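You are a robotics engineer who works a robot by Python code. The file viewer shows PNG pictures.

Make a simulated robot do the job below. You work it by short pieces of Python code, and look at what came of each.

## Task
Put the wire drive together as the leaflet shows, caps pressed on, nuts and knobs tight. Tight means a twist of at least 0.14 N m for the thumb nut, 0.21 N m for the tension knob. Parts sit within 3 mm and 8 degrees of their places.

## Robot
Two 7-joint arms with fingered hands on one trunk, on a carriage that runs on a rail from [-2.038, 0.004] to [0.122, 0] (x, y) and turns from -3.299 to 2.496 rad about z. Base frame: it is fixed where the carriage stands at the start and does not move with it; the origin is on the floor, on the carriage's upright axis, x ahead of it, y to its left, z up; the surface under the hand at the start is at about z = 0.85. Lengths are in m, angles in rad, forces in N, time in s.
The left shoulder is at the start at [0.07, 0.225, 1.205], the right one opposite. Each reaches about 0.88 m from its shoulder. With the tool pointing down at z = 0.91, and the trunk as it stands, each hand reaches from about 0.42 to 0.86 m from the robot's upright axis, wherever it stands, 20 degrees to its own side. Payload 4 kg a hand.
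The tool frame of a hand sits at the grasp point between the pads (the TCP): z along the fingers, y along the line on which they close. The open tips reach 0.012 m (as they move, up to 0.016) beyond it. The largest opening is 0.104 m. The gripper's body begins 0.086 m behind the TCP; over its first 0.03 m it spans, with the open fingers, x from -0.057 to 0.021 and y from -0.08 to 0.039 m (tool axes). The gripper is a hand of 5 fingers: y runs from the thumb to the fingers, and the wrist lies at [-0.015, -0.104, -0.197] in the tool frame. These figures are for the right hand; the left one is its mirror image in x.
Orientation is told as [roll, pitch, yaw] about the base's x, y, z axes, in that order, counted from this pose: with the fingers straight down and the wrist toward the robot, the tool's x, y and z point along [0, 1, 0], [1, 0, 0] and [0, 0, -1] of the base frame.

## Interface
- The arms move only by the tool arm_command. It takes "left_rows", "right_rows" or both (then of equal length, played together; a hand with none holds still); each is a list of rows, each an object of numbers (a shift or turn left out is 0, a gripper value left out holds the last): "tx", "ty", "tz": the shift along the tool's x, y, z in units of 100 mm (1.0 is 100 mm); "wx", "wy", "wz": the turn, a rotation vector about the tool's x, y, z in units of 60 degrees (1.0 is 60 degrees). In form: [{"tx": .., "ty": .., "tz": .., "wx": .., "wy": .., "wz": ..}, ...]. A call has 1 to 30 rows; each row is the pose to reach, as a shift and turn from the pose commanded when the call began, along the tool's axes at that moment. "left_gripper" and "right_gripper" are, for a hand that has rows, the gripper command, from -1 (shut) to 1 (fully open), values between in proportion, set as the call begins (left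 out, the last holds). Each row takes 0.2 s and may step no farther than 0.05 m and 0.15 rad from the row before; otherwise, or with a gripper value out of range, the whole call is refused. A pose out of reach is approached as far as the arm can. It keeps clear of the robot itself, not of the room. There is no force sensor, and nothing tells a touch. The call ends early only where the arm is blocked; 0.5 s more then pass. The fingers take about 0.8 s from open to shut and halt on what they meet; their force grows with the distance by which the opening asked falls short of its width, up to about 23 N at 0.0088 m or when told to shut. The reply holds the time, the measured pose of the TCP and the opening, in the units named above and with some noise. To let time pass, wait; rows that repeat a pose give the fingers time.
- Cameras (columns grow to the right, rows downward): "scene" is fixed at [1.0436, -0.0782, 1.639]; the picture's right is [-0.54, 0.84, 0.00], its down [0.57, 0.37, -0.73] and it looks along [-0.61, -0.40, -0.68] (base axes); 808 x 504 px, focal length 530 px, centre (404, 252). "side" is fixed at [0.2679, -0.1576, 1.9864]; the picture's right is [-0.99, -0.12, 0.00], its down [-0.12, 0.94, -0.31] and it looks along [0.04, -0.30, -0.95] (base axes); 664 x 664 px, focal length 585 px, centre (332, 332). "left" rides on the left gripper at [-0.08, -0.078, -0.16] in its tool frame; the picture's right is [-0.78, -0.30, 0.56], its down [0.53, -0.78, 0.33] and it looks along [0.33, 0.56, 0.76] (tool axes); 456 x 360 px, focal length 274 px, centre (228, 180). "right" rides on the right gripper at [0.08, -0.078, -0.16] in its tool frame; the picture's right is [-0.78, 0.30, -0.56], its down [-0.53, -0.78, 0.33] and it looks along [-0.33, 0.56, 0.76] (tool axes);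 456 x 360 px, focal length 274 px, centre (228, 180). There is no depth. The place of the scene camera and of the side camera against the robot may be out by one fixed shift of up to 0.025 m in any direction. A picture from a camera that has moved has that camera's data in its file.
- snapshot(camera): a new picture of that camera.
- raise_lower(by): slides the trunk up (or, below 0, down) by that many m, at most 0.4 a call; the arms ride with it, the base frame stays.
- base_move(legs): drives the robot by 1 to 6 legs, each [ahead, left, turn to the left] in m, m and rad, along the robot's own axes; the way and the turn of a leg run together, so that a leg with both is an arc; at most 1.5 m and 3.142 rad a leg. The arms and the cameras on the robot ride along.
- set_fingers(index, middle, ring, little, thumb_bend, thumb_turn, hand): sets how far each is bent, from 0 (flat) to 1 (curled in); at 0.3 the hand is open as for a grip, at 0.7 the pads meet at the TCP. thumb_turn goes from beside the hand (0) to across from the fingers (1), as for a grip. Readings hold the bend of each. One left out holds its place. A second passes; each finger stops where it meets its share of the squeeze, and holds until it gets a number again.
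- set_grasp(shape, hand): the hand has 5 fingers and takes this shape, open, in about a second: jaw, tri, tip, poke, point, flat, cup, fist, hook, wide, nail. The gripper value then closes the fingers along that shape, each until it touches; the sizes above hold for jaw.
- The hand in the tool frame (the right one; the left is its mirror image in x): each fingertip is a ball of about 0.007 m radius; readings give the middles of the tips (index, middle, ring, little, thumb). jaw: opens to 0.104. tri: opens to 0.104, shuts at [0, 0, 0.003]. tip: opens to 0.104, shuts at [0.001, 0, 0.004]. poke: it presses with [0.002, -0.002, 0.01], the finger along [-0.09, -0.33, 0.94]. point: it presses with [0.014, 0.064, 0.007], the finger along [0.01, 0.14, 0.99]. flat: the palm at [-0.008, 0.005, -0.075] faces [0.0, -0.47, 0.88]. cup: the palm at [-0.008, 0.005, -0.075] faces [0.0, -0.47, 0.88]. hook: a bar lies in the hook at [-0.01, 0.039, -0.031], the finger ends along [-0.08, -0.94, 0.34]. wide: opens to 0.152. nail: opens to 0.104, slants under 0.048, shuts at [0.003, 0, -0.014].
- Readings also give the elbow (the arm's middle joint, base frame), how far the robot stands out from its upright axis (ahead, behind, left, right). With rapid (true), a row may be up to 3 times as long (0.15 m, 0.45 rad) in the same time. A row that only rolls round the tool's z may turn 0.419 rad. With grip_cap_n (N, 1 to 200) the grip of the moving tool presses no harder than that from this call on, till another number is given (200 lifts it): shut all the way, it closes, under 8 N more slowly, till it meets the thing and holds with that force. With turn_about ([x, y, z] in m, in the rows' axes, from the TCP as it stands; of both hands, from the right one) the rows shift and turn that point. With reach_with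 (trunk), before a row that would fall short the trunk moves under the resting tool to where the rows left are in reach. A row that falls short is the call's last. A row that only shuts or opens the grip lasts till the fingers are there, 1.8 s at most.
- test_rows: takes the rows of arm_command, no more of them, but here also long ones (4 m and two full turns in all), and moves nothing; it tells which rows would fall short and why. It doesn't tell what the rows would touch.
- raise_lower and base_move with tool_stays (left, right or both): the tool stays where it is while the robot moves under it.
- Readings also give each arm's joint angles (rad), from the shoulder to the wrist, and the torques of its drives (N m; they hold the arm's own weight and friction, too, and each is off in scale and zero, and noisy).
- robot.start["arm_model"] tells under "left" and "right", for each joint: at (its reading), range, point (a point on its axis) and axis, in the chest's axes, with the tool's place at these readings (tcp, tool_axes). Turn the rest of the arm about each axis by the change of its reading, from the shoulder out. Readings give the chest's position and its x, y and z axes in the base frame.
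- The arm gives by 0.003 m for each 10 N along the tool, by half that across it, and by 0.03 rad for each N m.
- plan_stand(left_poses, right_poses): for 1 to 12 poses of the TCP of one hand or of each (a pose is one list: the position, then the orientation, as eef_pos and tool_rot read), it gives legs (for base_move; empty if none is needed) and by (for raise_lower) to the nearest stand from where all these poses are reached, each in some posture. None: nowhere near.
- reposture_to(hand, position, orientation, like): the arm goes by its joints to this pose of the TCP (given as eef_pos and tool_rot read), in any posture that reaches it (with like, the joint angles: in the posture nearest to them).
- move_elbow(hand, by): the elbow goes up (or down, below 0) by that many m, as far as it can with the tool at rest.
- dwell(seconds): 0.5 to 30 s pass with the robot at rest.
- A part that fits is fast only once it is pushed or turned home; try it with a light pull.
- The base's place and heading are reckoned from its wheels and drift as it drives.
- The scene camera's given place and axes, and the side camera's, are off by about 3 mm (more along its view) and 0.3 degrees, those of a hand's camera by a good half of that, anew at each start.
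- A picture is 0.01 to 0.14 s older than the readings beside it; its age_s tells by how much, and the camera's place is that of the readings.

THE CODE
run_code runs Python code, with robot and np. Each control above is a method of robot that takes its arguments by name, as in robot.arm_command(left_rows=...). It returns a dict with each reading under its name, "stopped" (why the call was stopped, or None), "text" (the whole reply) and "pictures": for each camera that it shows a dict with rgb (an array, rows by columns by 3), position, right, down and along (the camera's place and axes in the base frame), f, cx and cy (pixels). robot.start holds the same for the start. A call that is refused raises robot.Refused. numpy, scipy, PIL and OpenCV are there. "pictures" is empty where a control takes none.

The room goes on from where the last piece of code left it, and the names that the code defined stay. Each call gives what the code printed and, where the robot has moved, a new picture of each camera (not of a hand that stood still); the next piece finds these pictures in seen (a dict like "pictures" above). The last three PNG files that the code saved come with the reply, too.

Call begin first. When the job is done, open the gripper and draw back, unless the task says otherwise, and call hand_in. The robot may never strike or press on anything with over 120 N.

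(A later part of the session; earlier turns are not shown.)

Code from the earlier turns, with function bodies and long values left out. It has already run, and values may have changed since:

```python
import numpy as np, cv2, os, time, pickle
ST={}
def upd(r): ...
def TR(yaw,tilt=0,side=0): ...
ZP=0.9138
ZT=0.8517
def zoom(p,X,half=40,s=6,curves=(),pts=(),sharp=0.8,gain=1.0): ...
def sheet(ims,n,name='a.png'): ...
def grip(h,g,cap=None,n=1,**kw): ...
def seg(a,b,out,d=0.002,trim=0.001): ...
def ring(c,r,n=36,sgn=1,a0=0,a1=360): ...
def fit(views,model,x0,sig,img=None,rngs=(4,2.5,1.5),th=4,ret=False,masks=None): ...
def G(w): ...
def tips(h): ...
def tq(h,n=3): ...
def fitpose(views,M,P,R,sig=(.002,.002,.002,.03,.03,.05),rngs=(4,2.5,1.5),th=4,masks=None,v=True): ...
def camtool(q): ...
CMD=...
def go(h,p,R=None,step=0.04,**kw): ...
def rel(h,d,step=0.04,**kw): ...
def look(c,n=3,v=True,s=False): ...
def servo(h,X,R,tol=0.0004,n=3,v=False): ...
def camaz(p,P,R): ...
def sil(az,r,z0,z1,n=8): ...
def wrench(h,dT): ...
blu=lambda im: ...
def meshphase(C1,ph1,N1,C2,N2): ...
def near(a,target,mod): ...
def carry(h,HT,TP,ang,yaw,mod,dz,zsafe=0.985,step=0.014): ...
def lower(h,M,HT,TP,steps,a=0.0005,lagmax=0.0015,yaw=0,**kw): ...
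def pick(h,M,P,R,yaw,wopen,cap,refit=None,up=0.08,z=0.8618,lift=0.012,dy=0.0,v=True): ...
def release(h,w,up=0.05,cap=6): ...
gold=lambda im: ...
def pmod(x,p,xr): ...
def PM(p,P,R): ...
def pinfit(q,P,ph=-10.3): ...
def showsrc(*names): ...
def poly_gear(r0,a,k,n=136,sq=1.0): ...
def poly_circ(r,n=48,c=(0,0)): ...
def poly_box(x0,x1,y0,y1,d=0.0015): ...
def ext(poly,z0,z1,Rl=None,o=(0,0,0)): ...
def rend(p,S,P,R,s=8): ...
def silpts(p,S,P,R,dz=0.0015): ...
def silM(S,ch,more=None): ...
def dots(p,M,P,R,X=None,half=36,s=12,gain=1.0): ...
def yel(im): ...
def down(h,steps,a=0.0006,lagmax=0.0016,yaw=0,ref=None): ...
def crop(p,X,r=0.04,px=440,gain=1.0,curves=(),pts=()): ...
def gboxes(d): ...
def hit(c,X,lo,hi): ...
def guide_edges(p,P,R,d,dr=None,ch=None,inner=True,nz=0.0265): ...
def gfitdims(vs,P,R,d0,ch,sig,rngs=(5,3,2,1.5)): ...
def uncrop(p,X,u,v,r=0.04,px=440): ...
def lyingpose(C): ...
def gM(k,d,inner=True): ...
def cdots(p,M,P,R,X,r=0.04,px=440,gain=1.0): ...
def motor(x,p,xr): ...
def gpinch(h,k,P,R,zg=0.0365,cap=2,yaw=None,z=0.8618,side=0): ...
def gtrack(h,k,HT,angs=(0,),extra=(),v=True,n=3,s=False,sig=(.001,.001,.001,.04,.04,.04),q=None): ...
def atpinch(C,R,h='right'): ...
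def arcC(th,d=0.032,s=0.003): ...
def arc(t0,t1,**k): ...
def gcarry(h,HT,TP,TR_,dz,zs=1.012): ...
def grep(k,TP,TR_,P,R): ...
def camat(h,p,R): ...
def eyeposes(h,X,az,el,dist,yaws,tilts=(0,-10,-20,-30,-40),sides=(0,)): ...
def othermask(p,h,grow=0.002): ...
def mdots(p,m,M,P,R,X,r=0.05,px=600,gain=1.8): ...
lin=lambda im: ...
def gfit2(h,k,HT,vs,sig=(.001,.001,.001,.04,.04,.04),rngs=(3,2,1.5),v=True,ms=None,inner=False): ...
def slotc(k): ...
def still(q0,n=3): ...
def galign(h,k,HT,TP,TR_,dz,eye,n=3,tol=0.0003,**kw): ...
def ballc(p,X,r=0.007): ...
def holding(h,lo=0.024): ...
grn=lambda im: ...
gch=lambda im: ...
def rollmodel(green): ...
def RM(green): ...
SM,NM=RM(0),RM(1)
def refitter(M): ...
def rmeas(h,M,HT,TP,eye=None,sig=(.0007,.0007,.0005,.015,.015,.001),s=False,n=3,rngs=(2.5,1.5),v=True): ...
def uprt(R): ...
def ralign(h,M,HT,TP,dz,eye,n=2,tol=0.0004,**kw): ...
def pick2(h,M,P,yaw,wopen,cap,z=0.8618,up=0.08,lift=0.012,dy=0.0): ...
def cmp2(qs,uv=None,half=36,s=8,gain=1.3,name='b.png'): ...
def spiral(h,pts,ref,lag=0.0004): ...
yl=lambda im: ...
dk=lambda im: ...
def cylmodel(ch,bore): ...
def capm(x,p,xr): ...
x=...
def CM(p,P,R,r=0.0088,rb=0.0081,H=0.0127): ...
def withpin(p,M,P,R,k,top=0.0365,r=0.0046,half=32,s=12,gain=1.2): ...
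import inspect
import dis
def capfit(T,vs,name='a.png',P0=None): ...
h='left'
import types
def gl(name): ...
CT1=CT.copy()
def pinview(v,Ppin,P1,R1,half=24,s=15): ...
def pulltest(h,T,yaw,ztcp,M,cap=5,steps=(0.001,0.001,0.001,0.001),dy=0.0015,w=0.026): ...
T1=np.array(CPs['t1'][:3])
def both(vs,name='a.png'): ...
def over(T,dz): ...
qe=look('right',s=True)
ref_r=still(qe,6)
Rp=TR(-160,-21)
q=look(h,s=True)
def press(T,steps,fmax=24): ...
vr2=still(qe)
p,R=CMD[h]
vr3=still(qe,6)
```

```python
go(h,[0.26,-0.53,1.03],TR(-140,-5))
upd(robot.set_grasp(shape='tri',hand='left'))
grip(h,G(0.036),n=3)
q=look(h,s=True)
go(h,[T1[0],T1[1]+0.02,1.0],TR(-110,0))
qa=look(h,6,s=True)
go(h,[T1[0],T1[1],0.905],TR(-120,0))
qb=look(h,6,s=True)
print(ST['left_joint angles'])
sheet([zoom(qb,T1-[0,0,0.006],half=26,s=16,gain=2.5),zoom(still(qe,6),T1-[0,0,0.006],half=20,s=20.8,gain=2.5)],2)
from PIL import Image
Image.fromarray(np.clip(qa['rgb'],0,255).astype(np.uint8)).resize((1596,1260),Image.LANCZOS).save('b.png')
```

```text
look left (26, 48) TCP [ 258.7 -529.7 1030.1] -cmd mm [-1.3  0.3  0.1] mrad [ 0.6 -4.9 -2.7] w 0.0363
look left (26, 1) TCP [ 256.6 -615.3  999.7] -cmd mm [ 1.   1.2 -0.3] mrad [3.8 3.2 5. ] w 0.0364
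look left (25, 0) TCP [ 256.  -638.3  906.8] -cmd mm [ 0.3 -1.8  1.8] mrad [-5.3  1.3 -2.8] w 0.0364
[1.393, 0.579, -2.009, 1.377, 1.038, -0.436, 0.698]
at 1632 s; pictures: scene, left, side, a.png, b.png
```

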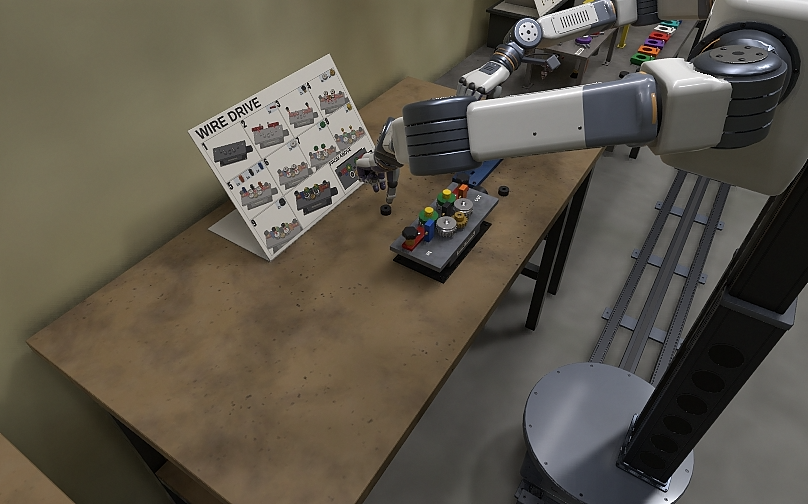

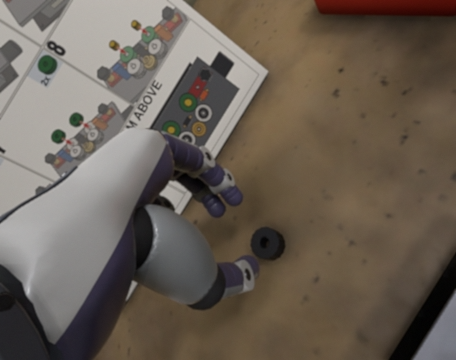

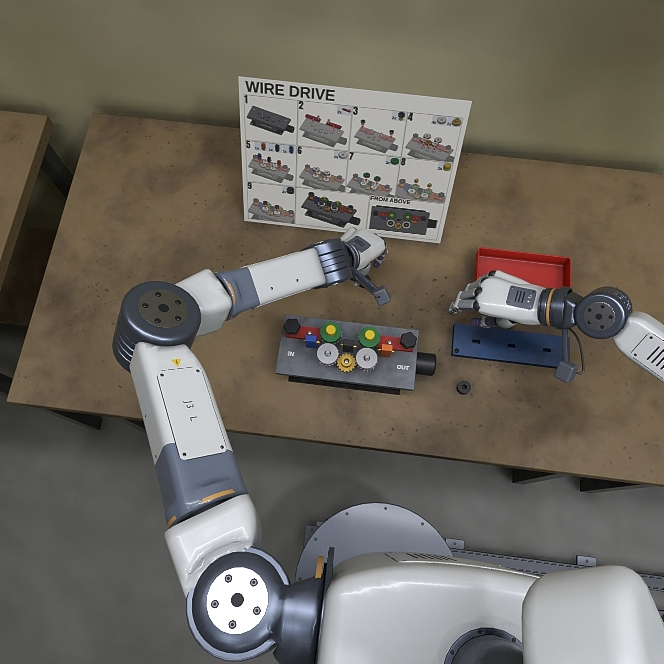

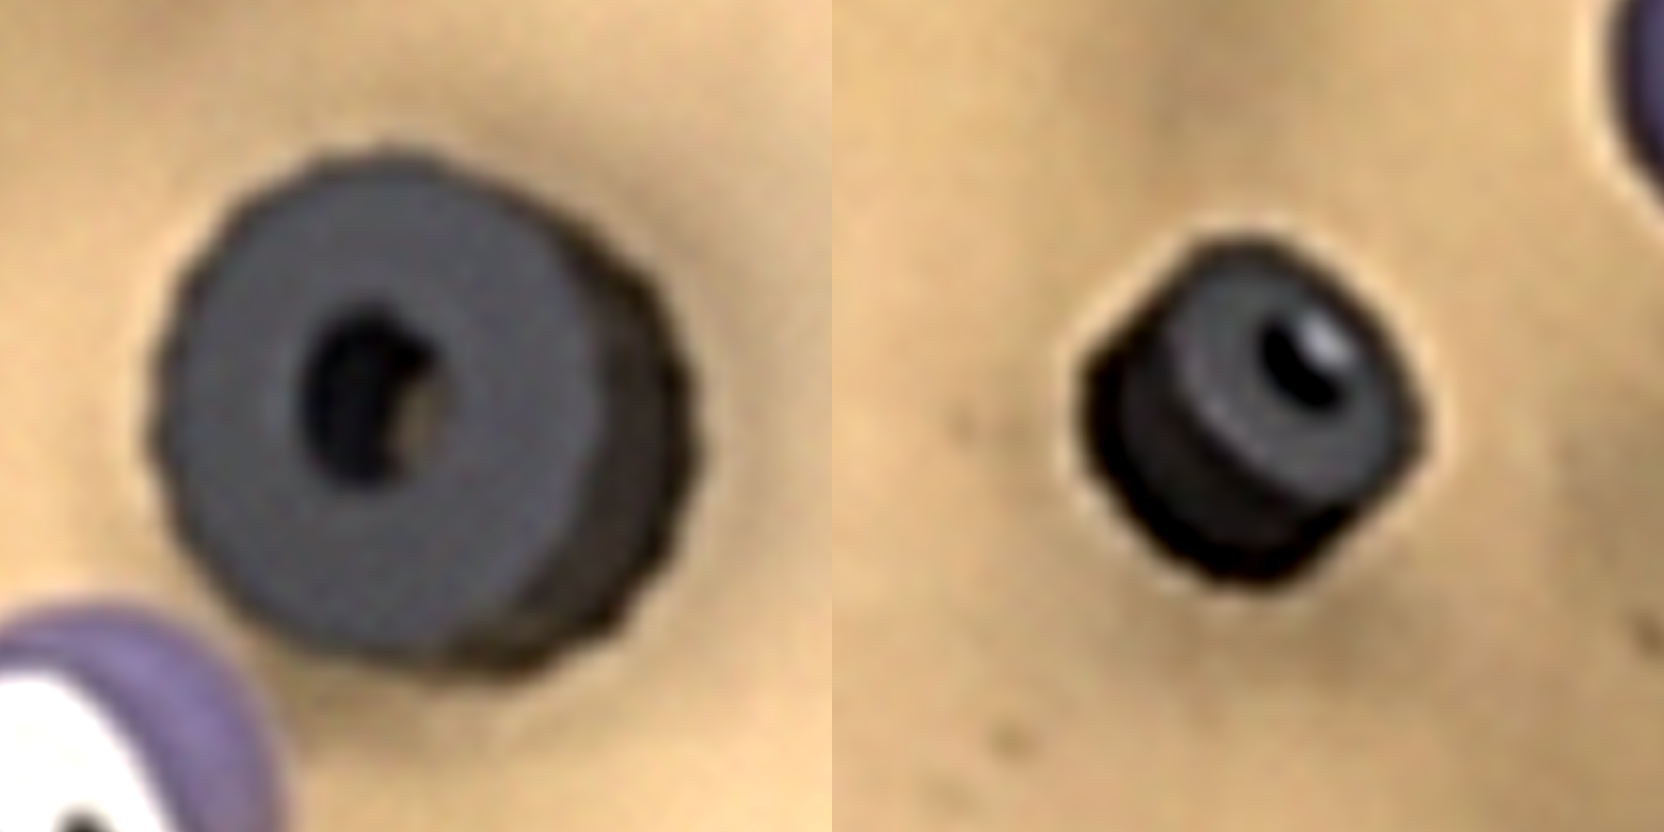

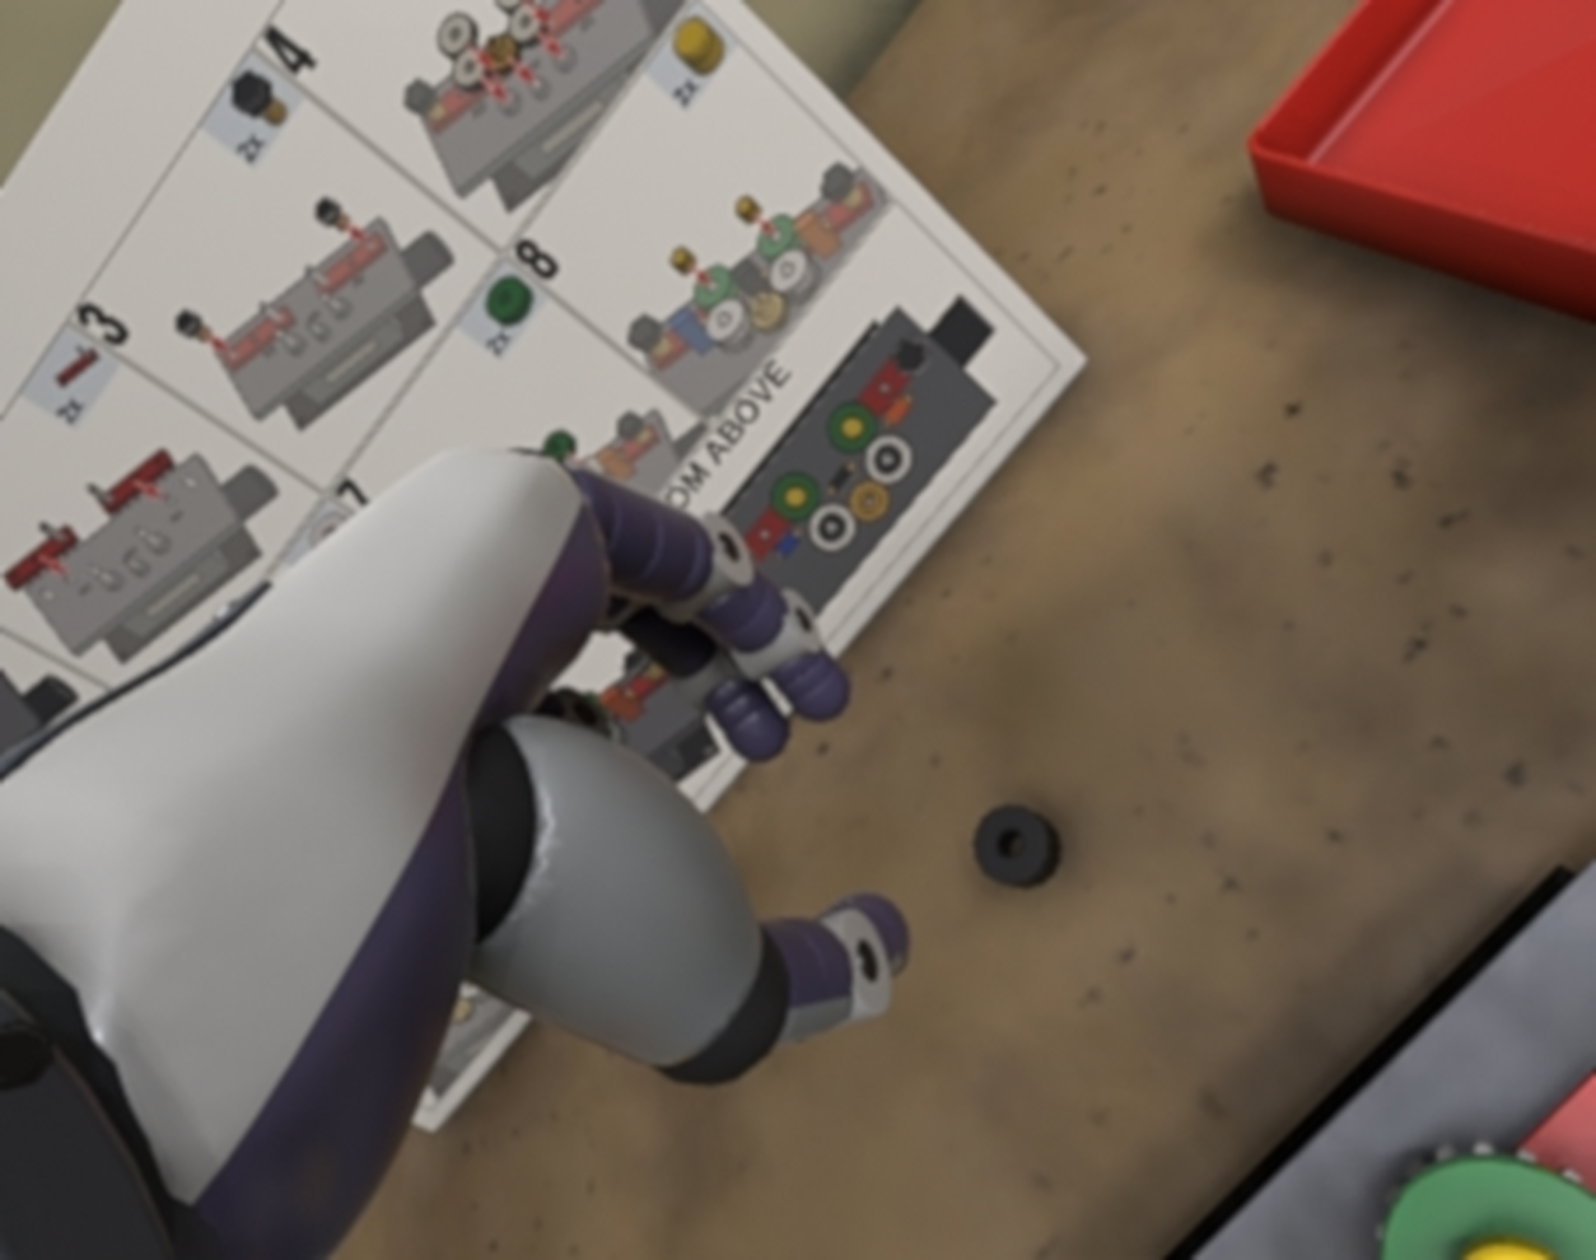

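```python
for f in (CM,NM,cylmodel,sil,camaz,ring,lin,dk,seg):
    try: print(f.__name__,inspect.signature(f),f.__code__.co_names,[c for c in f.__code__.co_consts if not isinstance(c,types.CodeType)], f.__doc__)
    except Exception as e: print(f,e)
m=CM(qb,T1,np.eye(3))
for pts,pol,ch in m: print(np.shape(pts),pol,ch, np.round(np.array(pts)[[0,1,-1]]*1000,1))
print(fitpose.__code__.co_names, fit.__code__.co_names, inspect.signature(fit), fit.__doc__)
dis.dis(CM)
```

```text
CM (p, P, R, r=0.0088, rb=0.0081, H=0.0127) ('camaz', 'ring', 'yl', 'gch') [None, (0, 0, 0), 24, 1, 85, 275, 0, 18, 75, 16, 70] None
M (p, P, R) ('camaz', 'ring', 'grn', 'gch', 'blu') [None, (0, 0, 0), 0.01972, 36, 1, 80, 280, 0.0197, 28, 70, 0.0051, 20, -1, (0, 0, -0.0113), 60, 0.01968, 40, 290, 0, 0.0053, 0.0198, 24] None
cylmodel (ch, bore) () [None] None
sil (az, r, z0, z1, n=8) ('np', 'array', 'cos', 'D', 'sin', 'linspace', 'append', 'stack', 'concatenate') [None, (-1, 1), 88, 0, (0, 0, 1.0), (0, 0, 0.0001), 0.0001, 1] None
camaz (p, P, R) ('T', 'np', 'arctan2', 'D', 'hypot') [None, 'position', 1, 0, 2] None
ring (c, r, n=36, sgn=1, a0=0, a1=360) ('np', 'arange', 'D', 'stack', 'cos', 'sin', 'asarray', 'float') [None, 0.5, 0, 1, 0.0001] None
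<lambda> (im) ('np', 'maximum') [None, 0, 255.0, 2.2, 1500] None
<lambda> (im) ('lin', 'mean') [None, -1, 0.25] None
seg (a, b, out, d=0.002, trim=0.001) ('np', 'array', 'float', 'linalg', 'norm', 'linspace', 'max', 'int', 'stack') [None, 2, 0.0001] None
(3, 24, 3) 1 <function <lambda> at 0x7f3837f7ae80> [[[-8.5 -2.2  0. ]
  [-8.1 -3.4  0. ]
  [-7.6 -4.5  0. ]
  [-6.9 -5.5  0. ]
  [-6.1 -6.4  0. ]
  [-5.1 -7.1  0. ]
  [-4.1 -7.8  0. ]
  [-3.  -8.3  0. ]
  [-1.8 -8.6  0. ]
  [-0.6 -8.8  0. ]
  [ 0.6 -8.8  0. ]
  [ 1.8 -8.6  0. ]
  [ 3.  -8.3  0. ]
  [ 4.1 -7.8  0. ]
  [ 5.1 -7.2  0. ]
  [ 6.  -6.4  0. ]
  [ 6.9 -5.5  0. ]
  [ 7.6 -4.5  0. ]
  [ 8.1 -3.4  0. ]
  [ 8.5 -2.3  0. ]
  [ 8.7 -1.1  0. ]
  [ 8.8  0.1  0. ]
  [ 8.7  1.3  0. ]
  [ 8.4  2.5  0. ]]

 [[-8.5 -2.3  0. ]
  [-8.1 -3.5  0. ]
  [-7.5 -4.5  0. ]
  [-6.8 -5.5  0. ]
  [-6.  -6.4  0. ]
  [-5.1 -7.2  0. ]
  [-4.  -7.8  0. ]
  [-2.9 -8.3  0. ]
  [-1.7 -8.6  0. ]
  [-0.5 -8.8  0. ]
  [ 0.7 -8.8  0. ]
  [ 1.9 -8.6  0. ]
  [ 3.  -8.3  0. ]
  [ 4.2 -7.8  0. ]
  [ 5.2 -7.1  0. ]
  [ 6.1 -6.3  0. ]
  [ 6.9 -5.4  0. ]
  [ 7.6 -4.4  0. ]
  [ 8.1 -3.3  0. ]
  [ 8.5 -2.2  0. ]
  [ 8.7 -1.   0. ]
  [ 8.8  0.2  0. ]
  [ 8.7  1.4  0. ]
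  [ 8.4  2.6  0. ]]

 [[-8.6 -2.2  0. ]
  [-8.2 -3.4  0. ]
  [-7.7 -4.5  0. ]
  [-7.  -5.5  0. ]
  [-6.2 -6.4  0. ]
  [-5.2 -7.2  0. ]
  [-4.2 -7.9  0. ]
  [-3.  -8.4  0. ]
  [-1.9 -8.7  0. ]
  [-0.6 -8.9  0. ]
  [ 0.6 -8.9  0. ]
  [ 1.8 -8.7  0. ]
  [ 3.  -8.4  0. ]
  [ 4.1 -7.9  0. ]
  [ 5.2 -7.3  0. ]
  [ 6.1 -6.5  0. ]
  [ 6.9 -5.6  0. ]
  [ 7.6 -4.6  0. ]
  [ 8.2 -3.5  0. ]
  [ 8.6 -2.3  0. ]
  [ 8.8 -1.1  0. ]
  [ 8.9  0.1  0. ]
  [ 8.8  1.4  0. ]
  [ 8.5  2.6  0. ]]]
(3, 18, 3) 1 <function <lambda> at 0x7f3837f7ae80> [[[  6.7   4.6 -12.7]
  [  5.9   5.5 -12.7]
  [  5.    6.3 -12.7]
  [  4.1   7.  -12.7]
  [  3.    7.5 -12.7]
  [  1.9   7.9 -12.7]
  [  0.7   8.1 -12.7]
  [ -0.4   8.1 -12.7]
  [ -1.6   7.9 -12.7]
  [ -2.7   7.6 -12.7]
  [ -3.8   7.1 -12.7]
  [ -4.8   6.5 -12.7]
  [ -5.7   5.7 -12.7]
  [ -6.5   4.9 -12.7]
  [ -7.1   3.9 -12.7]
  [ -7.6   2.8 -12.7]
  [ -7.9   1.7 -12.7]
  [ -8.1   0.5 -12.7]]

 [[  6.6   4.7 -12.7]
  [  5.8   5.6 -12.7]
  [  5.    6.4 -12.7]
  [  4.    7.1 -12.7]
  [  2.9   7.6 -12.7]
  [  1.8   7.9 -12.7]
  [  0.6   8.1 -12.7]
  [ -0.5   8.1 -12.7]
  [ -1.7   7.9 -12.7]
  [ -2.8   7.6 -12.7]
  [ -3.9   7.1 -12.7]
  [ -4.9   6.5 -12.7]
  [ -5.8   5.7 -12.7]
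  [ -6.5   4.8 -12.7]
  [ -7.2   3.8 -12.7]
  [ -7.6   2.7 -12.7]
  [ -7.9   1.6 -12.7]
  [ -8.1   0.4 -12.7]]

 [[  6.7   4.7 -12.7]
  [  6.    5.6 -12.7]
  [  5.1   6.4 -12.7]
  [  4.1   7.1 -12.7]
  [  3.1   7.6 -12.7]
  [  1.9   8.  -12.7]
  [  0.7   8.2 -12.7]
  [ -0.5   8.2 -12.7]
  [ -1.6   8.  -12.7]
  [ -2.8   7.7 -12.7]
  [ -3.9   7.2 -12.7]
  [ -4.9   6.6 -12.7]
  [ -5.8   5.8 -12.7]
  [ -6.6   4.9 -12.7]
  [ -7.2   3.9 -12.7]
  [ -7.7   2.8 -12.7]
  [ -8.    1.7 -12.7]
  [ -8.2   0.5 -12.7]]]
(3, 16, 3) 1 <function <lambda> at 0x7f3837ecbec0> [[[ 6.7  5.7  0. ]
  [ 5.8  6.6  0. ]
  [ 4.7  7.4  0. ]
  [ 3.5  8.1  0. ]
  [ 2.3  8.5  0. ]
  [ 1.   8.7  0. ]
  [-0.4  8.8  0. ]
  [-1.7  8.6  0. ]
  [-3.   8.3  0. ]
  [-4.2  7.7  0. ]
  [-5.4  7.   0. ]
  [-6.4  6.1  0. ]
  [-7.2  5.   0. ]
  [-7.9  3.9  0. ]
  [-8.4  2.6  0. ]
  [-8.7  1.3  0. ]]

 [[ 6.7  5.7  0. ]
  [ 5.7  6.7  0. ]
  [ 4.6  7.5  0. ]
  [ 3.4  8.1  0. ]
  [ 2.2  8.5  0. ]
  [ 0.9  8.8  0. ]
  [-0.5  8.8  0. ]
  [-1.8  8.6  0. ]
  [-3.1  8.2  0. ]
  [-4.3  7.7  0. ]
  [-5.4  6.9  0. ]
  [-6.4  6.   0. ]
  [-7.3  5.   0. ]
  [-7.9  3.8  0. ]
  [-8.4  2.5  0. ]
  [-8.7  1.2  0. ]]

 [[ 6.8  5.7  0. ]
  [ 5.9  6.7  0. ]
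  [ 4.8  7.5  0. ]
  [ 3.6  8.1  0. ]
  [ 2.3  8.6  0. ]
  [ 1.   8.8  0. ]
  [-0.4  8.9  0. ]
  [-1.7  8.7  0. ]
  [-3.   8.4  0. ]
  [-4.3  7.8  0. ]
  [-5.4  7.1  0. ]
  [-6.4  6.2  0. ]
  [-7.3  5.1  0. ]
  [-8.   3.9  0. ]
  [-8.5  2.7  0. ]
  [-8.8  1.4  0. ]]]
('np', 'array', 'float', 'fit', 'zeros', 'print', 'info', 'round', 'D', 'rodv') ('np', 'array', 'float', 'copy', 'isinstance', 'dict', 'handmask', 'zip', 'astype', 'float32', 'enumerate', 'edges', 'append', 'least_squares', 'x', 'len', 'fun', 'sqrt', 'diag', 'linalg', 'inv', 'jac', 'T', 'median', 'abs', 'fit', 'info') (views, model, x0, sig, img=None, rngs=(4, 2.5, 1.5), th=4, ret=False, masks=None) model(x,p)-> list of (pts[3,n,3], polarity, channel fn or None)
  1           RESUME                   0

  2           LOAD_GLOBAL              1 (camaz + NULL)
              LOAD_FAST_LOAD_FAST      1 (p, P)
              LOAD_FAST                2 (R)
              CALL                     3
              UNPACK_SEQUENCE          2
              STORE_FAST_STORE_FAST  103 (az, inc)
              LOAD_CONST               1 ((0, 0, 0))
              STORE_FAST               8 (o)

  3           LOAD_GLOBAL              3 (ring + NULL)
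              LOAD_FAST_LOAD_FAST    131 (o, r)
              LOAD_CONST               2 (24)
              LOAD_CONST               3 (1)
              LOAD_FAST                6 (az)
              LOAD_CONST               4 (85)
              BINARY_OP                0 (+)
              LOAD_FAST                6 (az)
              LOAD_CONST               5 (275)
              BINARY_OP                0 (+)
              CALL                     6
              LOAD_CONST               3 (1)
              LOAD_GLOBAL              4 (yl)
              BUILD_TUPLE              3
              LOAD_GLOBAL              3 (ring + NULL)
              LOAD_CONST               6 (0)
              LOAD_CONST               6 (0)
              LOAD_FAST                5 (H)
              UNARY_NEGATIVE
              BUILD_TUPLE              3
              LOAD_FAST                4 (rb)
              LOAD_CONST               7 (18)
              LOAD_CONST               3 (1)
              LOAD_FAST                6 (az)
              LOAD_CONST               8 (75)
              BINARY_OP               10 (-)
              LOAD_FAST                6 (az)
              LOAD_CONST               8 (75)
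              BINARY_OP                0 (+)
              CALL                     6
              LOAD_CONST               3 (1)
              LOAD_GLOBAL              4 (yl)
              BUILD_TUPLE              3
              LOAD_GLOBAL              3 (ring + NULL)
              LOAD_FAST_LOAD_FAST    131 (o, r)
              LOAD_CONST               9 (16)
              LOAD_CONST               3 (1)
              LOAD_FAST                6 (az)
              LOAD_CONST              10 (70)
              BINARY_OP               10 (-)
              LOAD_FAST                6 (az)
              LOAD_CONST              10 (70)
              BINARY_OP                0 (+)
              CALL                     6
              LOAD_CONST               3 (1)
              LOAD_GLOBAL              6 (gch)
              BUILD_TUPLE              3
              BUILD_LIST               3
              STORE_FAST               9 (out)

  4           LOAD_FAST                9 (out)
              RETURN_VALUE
at 1632 s; pictures: none, as the robot has not moved
```

```python
def TMf(p,P,R,r=0.0128,H=0.0136):
    az,inc=camaz(p,P,R); o=(0,0,0)
    return [(ring(o,r,30,1,az+85,az+275),-1,dk),(ring((0,0,-H),r,24,1,az-75,az+75),-1,dk),(ring(o,r-0.0003,18,1,az-65,az+65),1,gch)]
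vr=still(qe,6)
def mod(x,p):
    P=x[:3]
    return [(pts+P,pol,ch) for pts,pol,ch in TMf(p,P,np.eye(3),x[3],x[4])]
for vs in ([qb],[qb,qa]):
    x=fit(vs,mod,np.r_[T1[:2],ZT+0.0136,0.0128,0.0136],np.array([0.003,0.003,0.0003,0.001,0.002]),rngs=(5,3,2,1.5))
    print(x, fit.info)
x=fit([qb],mod,np.r_[T1[:2],ZT+0.0136,0.0128,0.0136],np.array([0.003,0.003,0.0003,0.001,0.002]),rngs=(5,3,2,1.5))
x=x[0] if isinstance(x,tuple) else x
TM=lambda p,P,R: TMf(p,P,R,x_nut[0],x_nut[1])
x_nut=(x[3],x[4])
sheet([dots(qb,TM,x[:3],np.eye(3),half=24,s=17,gain=2.5),dots(vr,TM,x[:3],np.eye(3),half=20,s=20.4,gain=2.5)],2)
```

```text
Traceback (most recent call last):
  File "code219", line 9, in <module>
    x=fit(vs,mod,np.r_[T1[:2],ZT+0.0136,0.0128,0.0136],np.array([0.003,0.003,0.0003,0.001,0.002]),rngs=(5,3,2,1.5))
TypeError: mod() takes 2 positional arguments but 3 were given
at 1632 s; pictures: none, as the robot has not moved
```

```python
print(gl('mod'), gl('x'), gl('m'), gl('f'), gl('y'), gl('pts'),gl('pol'),gl('ch'),gl('press'),gl('over'),gl('both'),gl('qa'),gl('qb'),gl('T1'),gl('TM'),gl('Rp'))
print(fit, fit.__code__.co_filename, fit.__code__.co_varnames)
import traceback
try:
    x=fit([qb],mod,np.r_[T1[:2],ZT+0.0136,0.0128,0.0136],np.array([0.003,0.003,0.0003,0.001,0.002]),rngs=(5,3,2,1.5))
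except Exception: print(traceback.format_exc())
```

```text
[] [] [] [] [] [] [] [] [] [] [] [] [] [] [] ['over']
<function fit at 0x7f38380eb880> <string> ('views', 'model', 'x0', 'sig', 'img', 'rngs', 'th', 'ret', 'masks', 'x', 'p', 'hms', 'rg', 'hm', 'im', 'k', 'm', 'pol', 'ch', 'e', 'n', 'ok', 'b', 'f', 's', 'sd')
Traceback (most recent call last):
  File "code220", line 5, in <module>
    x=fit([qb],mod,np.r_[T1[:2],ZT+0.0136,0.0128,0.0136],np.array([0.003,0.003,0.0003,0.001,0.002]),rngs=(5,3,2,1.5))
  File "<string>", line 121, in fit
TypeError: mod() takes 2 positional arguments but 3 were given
at 1632 s; pictures: none, as the robot has not moved
```

```python
seenargs=set()
def mod(x,p,*a):
    seenargs.add(str(a)[:40])
    P=x[:3]
    return [(pts+P,pol,ch) for pts,pol,ch in TMf(p,P,np.eye(3),x[3],x[4])]
x=fit([qb],mod,np.r_[T1[:2],ZT+0.0136,0.0128,0.0136],np.array([0.003,0.003,0.0003,0.001,0.002]),rngs=(5,3,2,1.5))
print(x,fit.info,list(seenargs)[:3])
x=x[0] if isinstance(x,tuple) else x
x_nut=(x[3],x[4])
TM=lambda p,P,R: TMf(p,P,R,x_nut[0],x_nut[1])
sheet([dots(qb,TM,x[:3],np.eye(3),half=24,s=17,gain=2.5),dots(vr,TM,x[:3],np.eye(3),half=20,s=20,gain=2.5)],2)
```

```text
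[ 0.2553 -0.6353  0.8653  0.012   0.0136] {'n': 13, 'med': 0.1113385403939942, 'sd': array([0.0003, 0.0005, 0.0003, 0.0005, 0.002 ]), 'E': [({'position': array([ 0.2261, -0.5313,  1.0672]), 'right': array([-0.5238,  0.6446, -0.557 ]), 'down': array([ 0.8518,  0.4023, -0.3354]), 'along': array([ 0.0079, -0.6501, -0.7598]), 'f': 274.4, 'cx': 228.0, 'cy': 180.0, 'age_s': 0.022, 'rgb': array([[[188, 183, 178],
        [178, 174, 169],
        [148, 145, 140],
        ...,
        [ 84,  16,  10],
        [ 84,  16,  10],
        [ 82,  16,   9]],

       [[187, 182, 177],
        [184, 180, 174],
        [165, 161, 156],
        ...,
        [ 83,  16,  10],
        [ 82,  16,   9],
        [ 81,  15,   9]],

       [[186, 181, 175],
        [186, 182, 176],
        [180, 176, 171],
        ...,
        [ 80,  16,   9],
        [ 79,  15,   9],
        [ 78,  15,   8]],

       ...,

       [[ 46,  47,  51],
        [ 43,  44,  47],
        [ 40,  41,  44],
        ...,
        [109, 110, 117],
        [109, 110, 117],
        [109, 110, 117]],

       [[ 48,  49,  53],
        [ 45,  46,  50],
        [ 43,  43,  47],
        ...,
        [109, 110, 117],
        [108, 109, 116],
        [109, 110, 117]],

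       [[ 50,  52,  57],
        [ 47,  49,  53],
        [ 44,  45,  49],
        ...,
        [109, 110, 117],
        [109, 110, 117],
        [109, 110, 117]]], shape=(360, 456, 3), dtype=uint8), 'tp': array([ 0.2555, -0.6389,  0.9067]), 'tR': array([[ 0.8642, -0.5031, -0.0017],
       [-0.5031, -0.8642, -0.0048],
       [ 0.001 ,  0.005 , -1.    ]]), 'tips': array([[-0.008 ,  0.0245,  0.0044],
       [ 0.0087,  0.0247,  0.0041],
       [ 0.024 , -0.0068, -0.0553],
       [ 0.0363, -0.0094, -0.0626],
       [ 0.0003, -0.0268,  0.0029]]), 'cam': 'left', 'id': 1019, 'c': array([-0.0001, -0.0004, -0.0004, -0.0002, -0.0014, -0.0011]), 'nf': (25, 0), 'tR_true': array([[ 0.8646, -0.5024, -0.0013],
       [-0.5024, -0.8646, -0.0053],
       [ 0.0016,  0.0052, -1.    ]]), 'tp_true': array([ 0.256 , -0.6383,  0.9068])}, 0, array([False, False, False, False, False, False, False, False, False, False, False, False, False, False, False, False, False, False, False, False, False,
       False, False, False, False, False, False, False, False, False]), array([], shape=(0, 2), dtype=float64), array([], shape=(0, 2), dtype=float64)), ({'position': array([ 0.2261, -0.5313,  1.0672]), 'right': array([-0.5238,  0.6446, -0.557 ]), 'down': array([ 0.8518,  0.4023, -0.3354]), 'along': array([ 0.0079, -0.6501, -0.7598]), 'f': 274.4, 'cx': 228.0, 'cy': 180.0, 'age_s': 0.022, 'rgb': array([[[188, 183, 178],
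        [178, 174, 169],
        [148, 145, 140],
        ...,
        [ 84,  16,  10],
        [ 84,  16,  10],
        [ 82,  16,   9]],

       [[187, 182, 177],
        [184, 180, 174],
        [165, 161, 156],
        ...,
        [ 83,  16,  10],
        [ 82,  16,   9],
        [ 81,  15,   9]],

       [[186, 181, 175],
        [186, 182, 176],
        [180, 176, 171],
        ...,
        [ 80,  16,   9],
        [ 79,  15,   9],
        [ 78,  15,   8]],

       ...,

       [[ 46,  47,  51],
        [ 43,  44,  47],
        [ 40,  41,  44],
        ...,
        [109, 110, 117],
        [109, 110, 117],
        [109, 110, 117]],

       [[ 48,  49,  53],
        [ 45,  46,  50],
        [ 43,  43,  47],
        ...,
        [109, 110, 117],
        [108, 109, 116],
        [109, 110, 117]],

       [[ 50,  52,  57],
        [ 47,  49,  53],
        [ 44,  45,  49],
        ...,
        [109, 110, 117],
        [109, 110, 117],
        [109, 110, 117]]], shape=(360, 456, 3), dtype=uint8), 'tp': array([ 0.2555, -0.6389,  0.9067]), 'tR': array([[ 0.8642, -0.5031, -0.0017],
       [-0.5031, -0.8642, -0.0048],
       [ 0.001 ,  0.005 , -1.    ]]), 'tips': array([[-0.008 ,  0.0245,  0.0044],
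       [ 0.0087,  0.0247,  0.0041],
       [ 0.024 , -0.0068, -0.0553],
       [ 0.0363, -0.0094, -0.0626],
       [ 0.0003, -0.0268,  0.0029]]), 'cam': 'left', 'id': 1019, 'c': array([-0.0001, -0.0004, -0.0004, -0.0002, -0.0014, -0.0011]), 'nf': (25, 0), 'tR_true': array([[ 0.8646, -0.5024, -0.0013],
       [-0.5024, -0.8646, -0.0053],
       [ 0.0016,  0.0052, -1.    ]]), 'tp_true': array([ 0.256 , -0.6383,  0.9068])}, 1, array([False, False, False, False, False, False, False, False, False, False, False, False, False, False, False, False, False, False, False, False, False,
       False, False, False]), array([], shape=(0, 2), dtype=float64), array([], shape=(0, 2), dtype=float64)), ({'position': array([ 0.2261, -0.5313,  1.0672]), 'right': array([-0.5238,  0.6446, -0.557 ]), 'down': array([ 0.8518,  0.4023, -0.3354]), 'along': array([ 0.0079, -0.6501, -0.7598]), 'f': 274.4, 'cx': 228.0, 'cy': 180.0, 'age_s': 0.022, 'rgb': array([[[188, 183, 178],
        [178, 174, 169],
        [148, 145, 140],
        ...,
        [ 84,  16,  10],
        [ 84,  16,  10],
        [ 82,  16,   9]],

       [[187, 182, 177],
        [184, 180, 174],
        [165, 161, 156],
        ...,
        [ 83,  16,  10],
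        [ 82,  16,   9],
        [ 81,  15,   9]],

       [[186, 181, 175],
        [186, 182, 176],
        [180, 176, 171],
        ...,
        [ 80,  16,   9],
        [ 79,  15,   9],
        [ 78,  15,   8]],

       ...,

       [[ 46,  47,  51],
        [ 43,  44,  47],
        [ 40,  41,  44],
        ...,
        [109, 110, 117],
        [109, 110, 117],
        [109, 110, 117]],

       [[ 48,  49,  53],
        [ 45,  46,  50],
        [ 43,  43,  47],
        ...,
        [109, 110, 117],
        [108, 109, 116],
        [109, 110, 117]],

       [[ 50,  52,  57],
        [ 47,  49,  53],
        [ 44,  45,  49],
        ...,
        [109, 110, 117],
        [109, 110, 117],
        [109, 110, 117]]], shape=(360, 456, 3), dtype=uint8), 'tp': array([ 0.2555, -0.6389,  0.9067]), 'tR': array([[ 0.8642, -0.5031, -0.0017],
       [-0.5031, -0.8642, -0.0048],
       [ 0.001 ,  0.005 , -1.    ]]), 'tips': array([[-0.008 ,  0.0245,  0.0044],
       [ 0.0087,  0.0247,  0.0041],
       [ 0.024 , -0.0068, -0.0553],
       [ 0.0363, -0.0094, -0.0626],
       [ 0.0003, -0.0268,  0.0029]]), 'cam': 'left', 'id': 1019, 'c': array([-0.0001, -0.0004, -0.0004, -0.0002, -0.0014, -0.0011]), 'nf': (25, 0), 'tR_true': array([[ 0.8646, -0.5024, -0.0013],
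       [-0.5024, -0.8646, -0.0053],
       [ 0.0016,  0.0052, -1.    ]]), 'tp_true': array([ 0.256 , -0.6383,  0.9068])}, 2, array([False, False, False, False,  True,  True,  True,  True,  True,  True,  True,  True,  True,  True,  True,  True,  True, False]), array([[273.6484, 254.4903],
       [274.9327, 253.1735],
       [276.1193, 251.726 ],
       [277.1744, 250.1387],
       [277.7371, 248.297 ],
       [278.2474, 246.4613],
       [278.9045, 244.6307],
       [279.0383, 242.7048],
       [278.7974, 240.8072],
       [278.5139, 238.9518],
       [278.1159, 237.1331],
       [277.2504, 235.5204],
       [276.2139, 234.0789]]), array([[ 0.6672,  0.7449],
       [ 0.755 ,  0.6557],
       [ 0.8291,  0.5591],
       [ 0.8896,  0.4568],
       [ 0.9368,  0.3499],
       [ 0.9709,  0.2397],
       [ 0.9919,  0.1268],
       [ 0.9999,  0.0121],
       [ 0.9946, -0.1038],
       [ 0.9755, -0.22  ],
       [ 0.9421, -0.3354],
       [ 0.8937, -0.4486],
       [ 0.83  , -0.5577]]))]} ['(array([ 0.2553, -0.6353,  0.8653,  0.01', '(array([ 0.2553, -0.6352,  0.8653,  0.01', '(None,)']
at 1632 s; pictures: a.png
```

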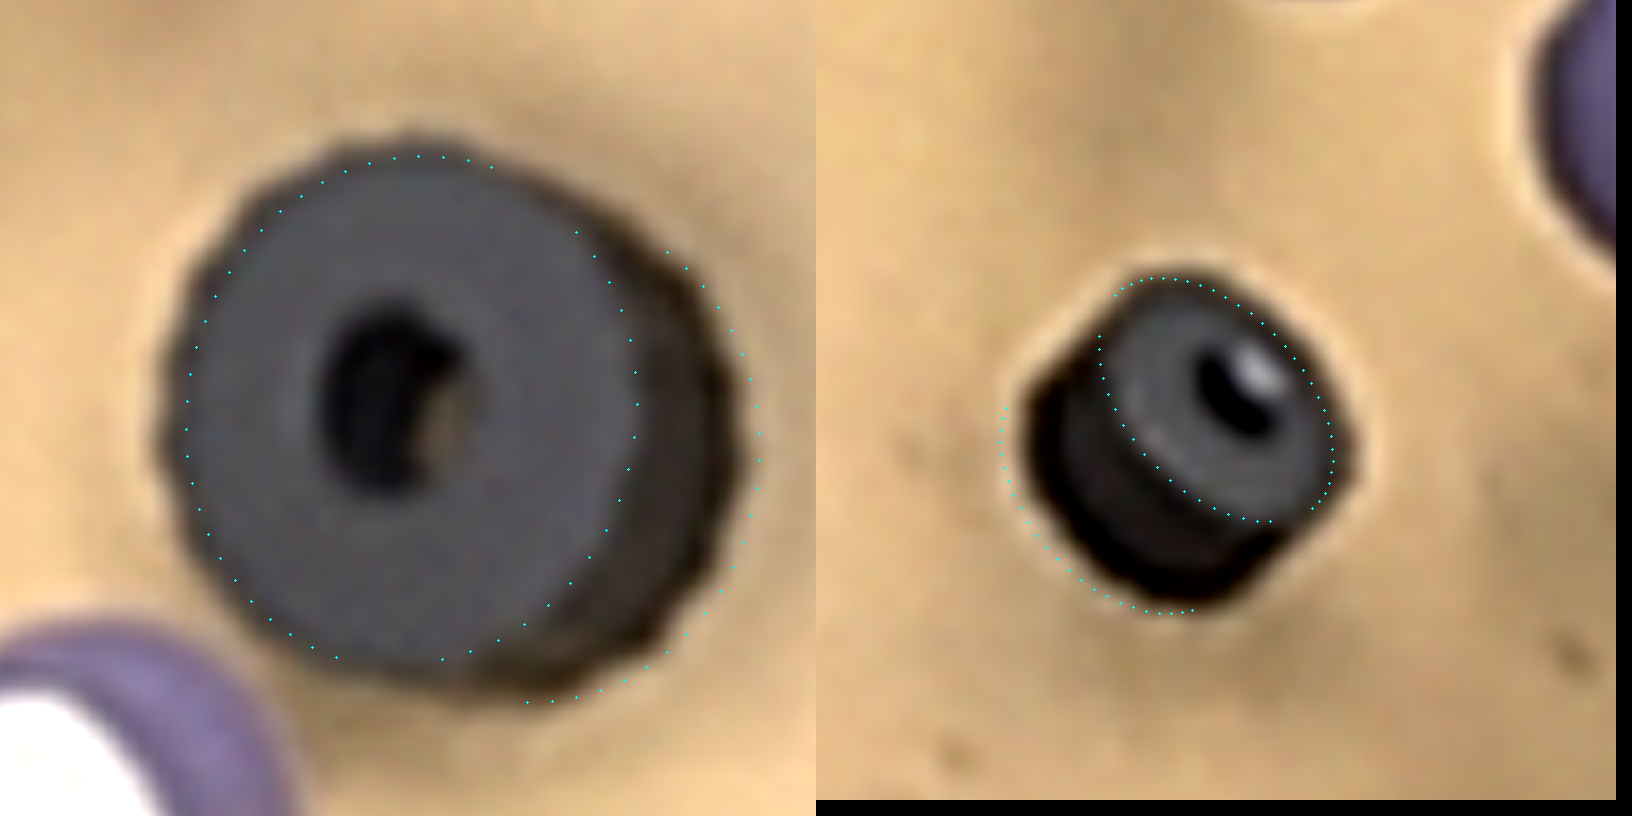

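```python
print(dk(np.array([[[10,10,10],[200,200,200]]],np.float32)))
def TMf(p,P,R,r=0.0128,H=0.0136):
    az,inc=camaz(p,P,R); o=(0,0,0)
    return [(ring(o,r,30,1,az+85,az+275),1,dk),(ring((0,0,-H),r,24,1,az-75,az+75),1,dk),(ring(o,r-0.0008,18,1,az-65,az+65),1,gch)]
for vs in ([qb],[qb,vr]):
    x=fit(vs,mod,np.r_[T1[:2],ZT+0.0136,0.0128,0.0136],np.array([0.003,0.003,0.0003,0.001,0.002]),rngs=(5,3,2,1.5))
    print(x,fit.info['n'],fit.info['med'])
x=fit([qb],mod,np.r_[T1[:2],ZT+0.0136,0.0128,0.0136],np.array([0.003,0.003,0.0003,0.001,0.002]),rngs=(5,3,2,1.5))
x_nut=(x[3],x[4])
sheet([dots(qb,TM,x[:3],np.eye(3),half=24,s=17,gain=2.5),dots(vr,TM,x[:3],np.eye(3),half=20,s=20,gain=2.5)],2)
```

```text
[[  -0.3017 -219.7399]]
[ 0.2556 -0.6359  0.8653  0.0131  0.0112] 63 0.1090482200993532
[ 0.2556 -0.636   0.8655  0.013   0.012 ] 131 0.14212403642864874
at 1632 s; pictures: a.png
```

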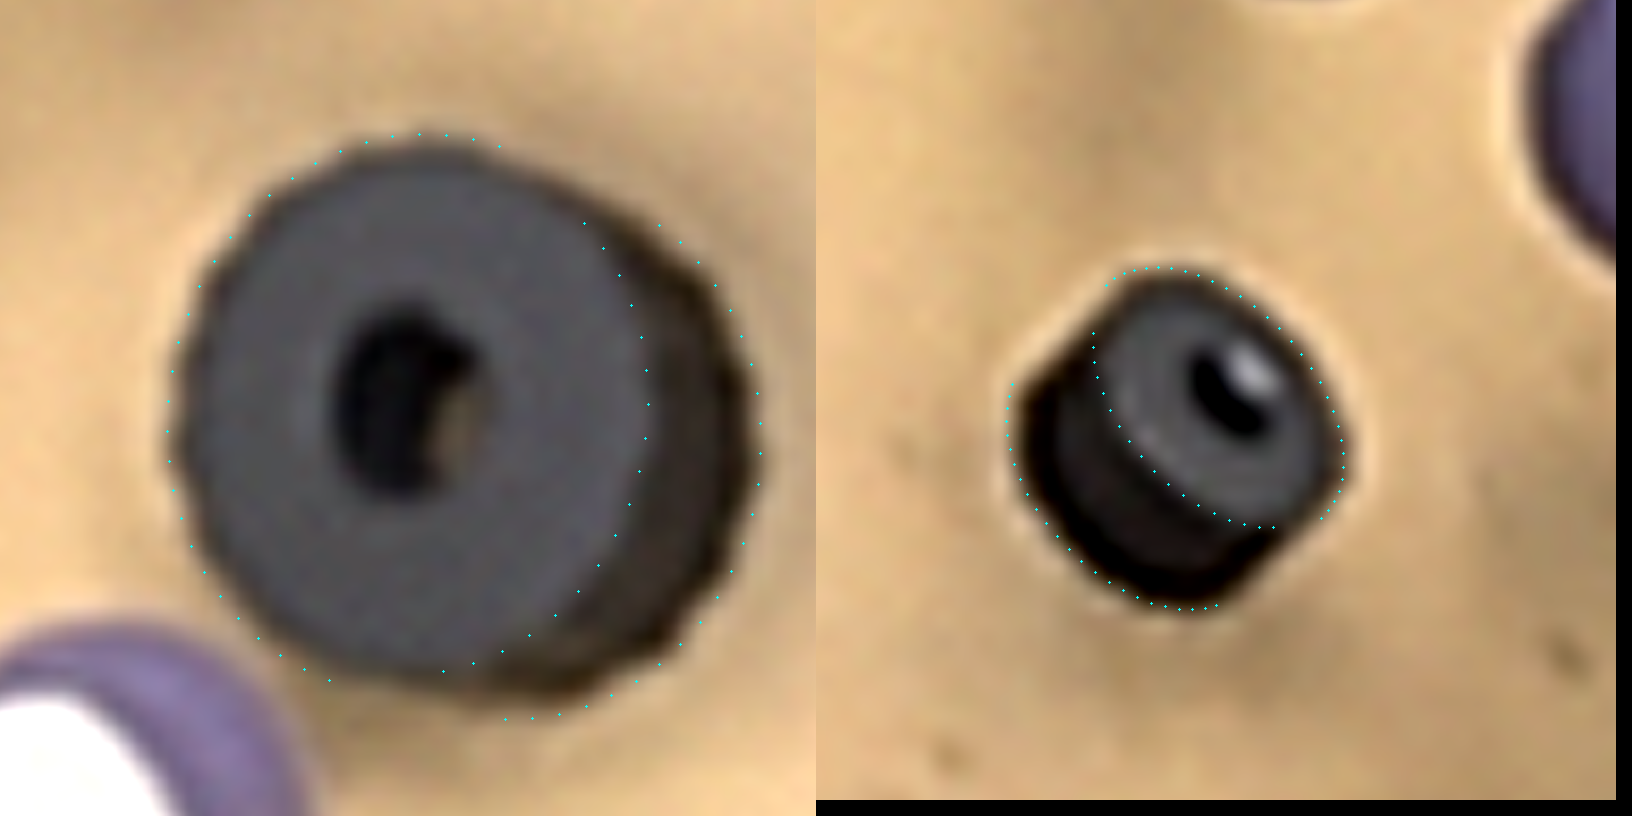

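```python
x_nut=(0.0130,0.0118)
Pn=np.r_[x[:2],ZT+0.0136]
qg,q,HT=pick2(h,TM,Pn,-120,0.036,6,z=0.8638,up=0.04,dy=0.0015)
holding(h,0.012)
p,R=CMD[h]; go(h,p+[0,0,0.03],R,step=0.008); holding(h,0.012)
vs,P1,R1,H=rmeas(h,TM,HT,Pn,eye=qe,sig=(0.001,0.001,0.001,0.05,0.05,0.001),s=True)
sheet([dots(v,TM,P1,R1,half=36,s=11,gain=1.8) for v in vs],2)
print(tips(h))
```

```text
look left (22, 0) TCP [ 256.5 -634.5  863.9] -cmd mm [0.2 0.1 0.4] mrad [-0.5 -5.8 -2.6] w 0.0364
in tool [-0.5 -1.1 -1.3] [[-7.2, 15.3, 3.5], [8.3, 14.8, 3.9], [-0.2, -18.5, 3.5]] 0.0189
part-target [ 0.37  2.11 41.29] tilt [-3.9  1. ] in tool [-0.5 -0.5 -0.8] tcp-cmd [0. 0. 0.] n 55 med 0.07 (21, 0)
[[-7.2, 15.3, 3.5], [8.3, 14.8, 3.9], [25.5, -4.8, -64.9], [37.2, -5.4, -71.7], [-0.2, -18.5, 3.5]]
at 1639 s; pictures: scene, left, side, a.png
```

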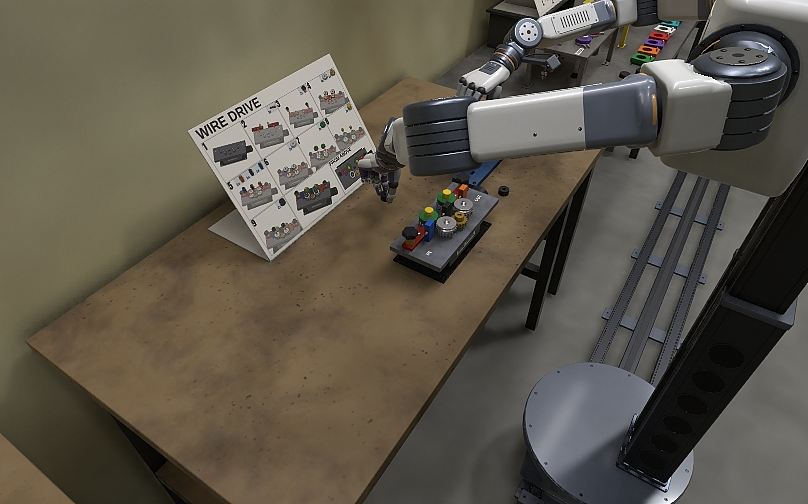

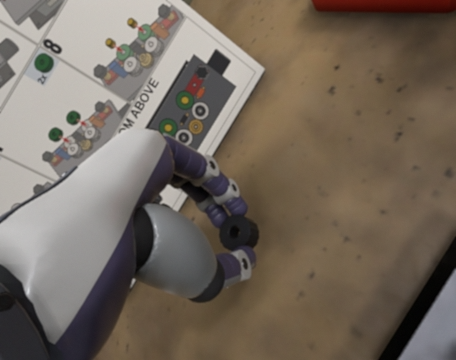

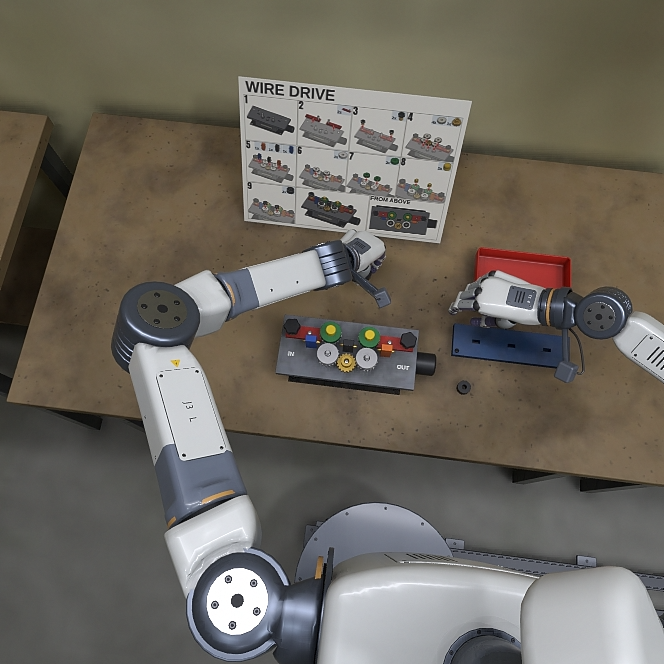

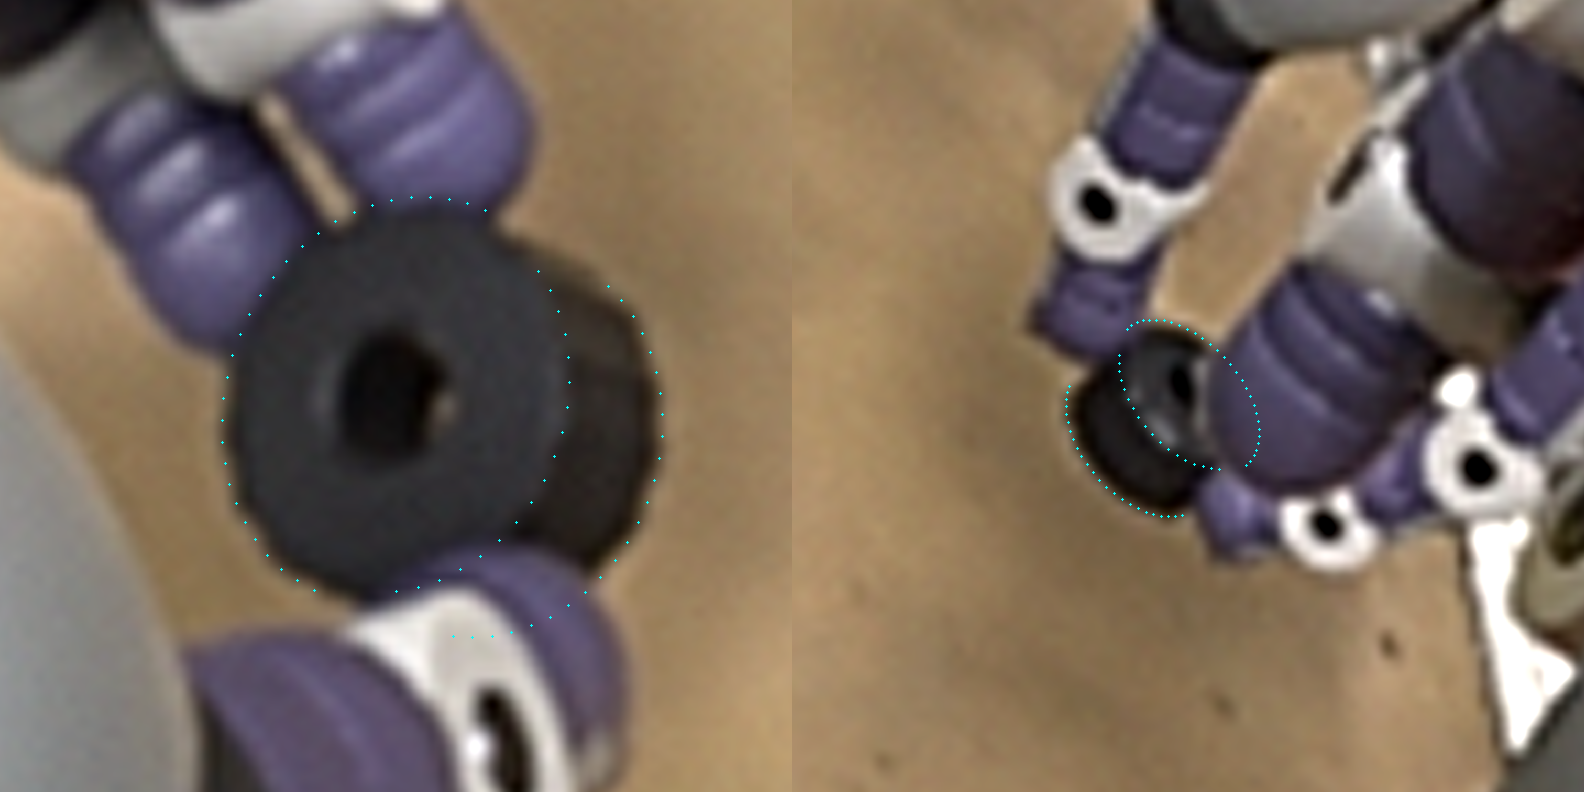

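```python
HT=H
p,R=CMD[h]
go(h,[p[0],p[1]+0.02,1.0],R,step=0.015)
go(h,[0.25,-0.53,1.04],TR(-110,0),step=0.015); holding(h,0.012)
go('right',[0.09,-0.51,0.98],TR(-20,-30))
qe=look('right',6,s=True); q=look(h,6,s=True)
pt,Rt=camtool(q)
g=[pt+Rt@np.array([-0.0072,y,z]) for y in np.arange(-0.04,0.061,0.01) for z in np.arange(-0.04,0.021,0.01)]
print((qe['position']-pt)@Rt, ST['left_joint angles'])
sheet([zoom(qe,pt+Rt@np.array([0,0.01,-0.01]),half=60,s=13,pts=g,gain=1.6)],1)
```

```text
look right (28, 28) TCP [  89.5 -510.1  980.6] -cmd mm [-0.5 -0.1  0.6] mrad [-5.  -1.6 -2.3] w 0.0313
look left (28, 59) TCP [ 251.7 -528.7 1040.6] -cmd mm [1.7 1.3 0.6] mrad [ 1.7  6.1 -7.5] w 0.0189
[-0.3062 -0.0391 -0.0367] [1.623, 0.84, -1.936, 2.04, 0.84, -0.904, 1.162]
at 1644 s; pictures: scene, right, left, side, a.png
```

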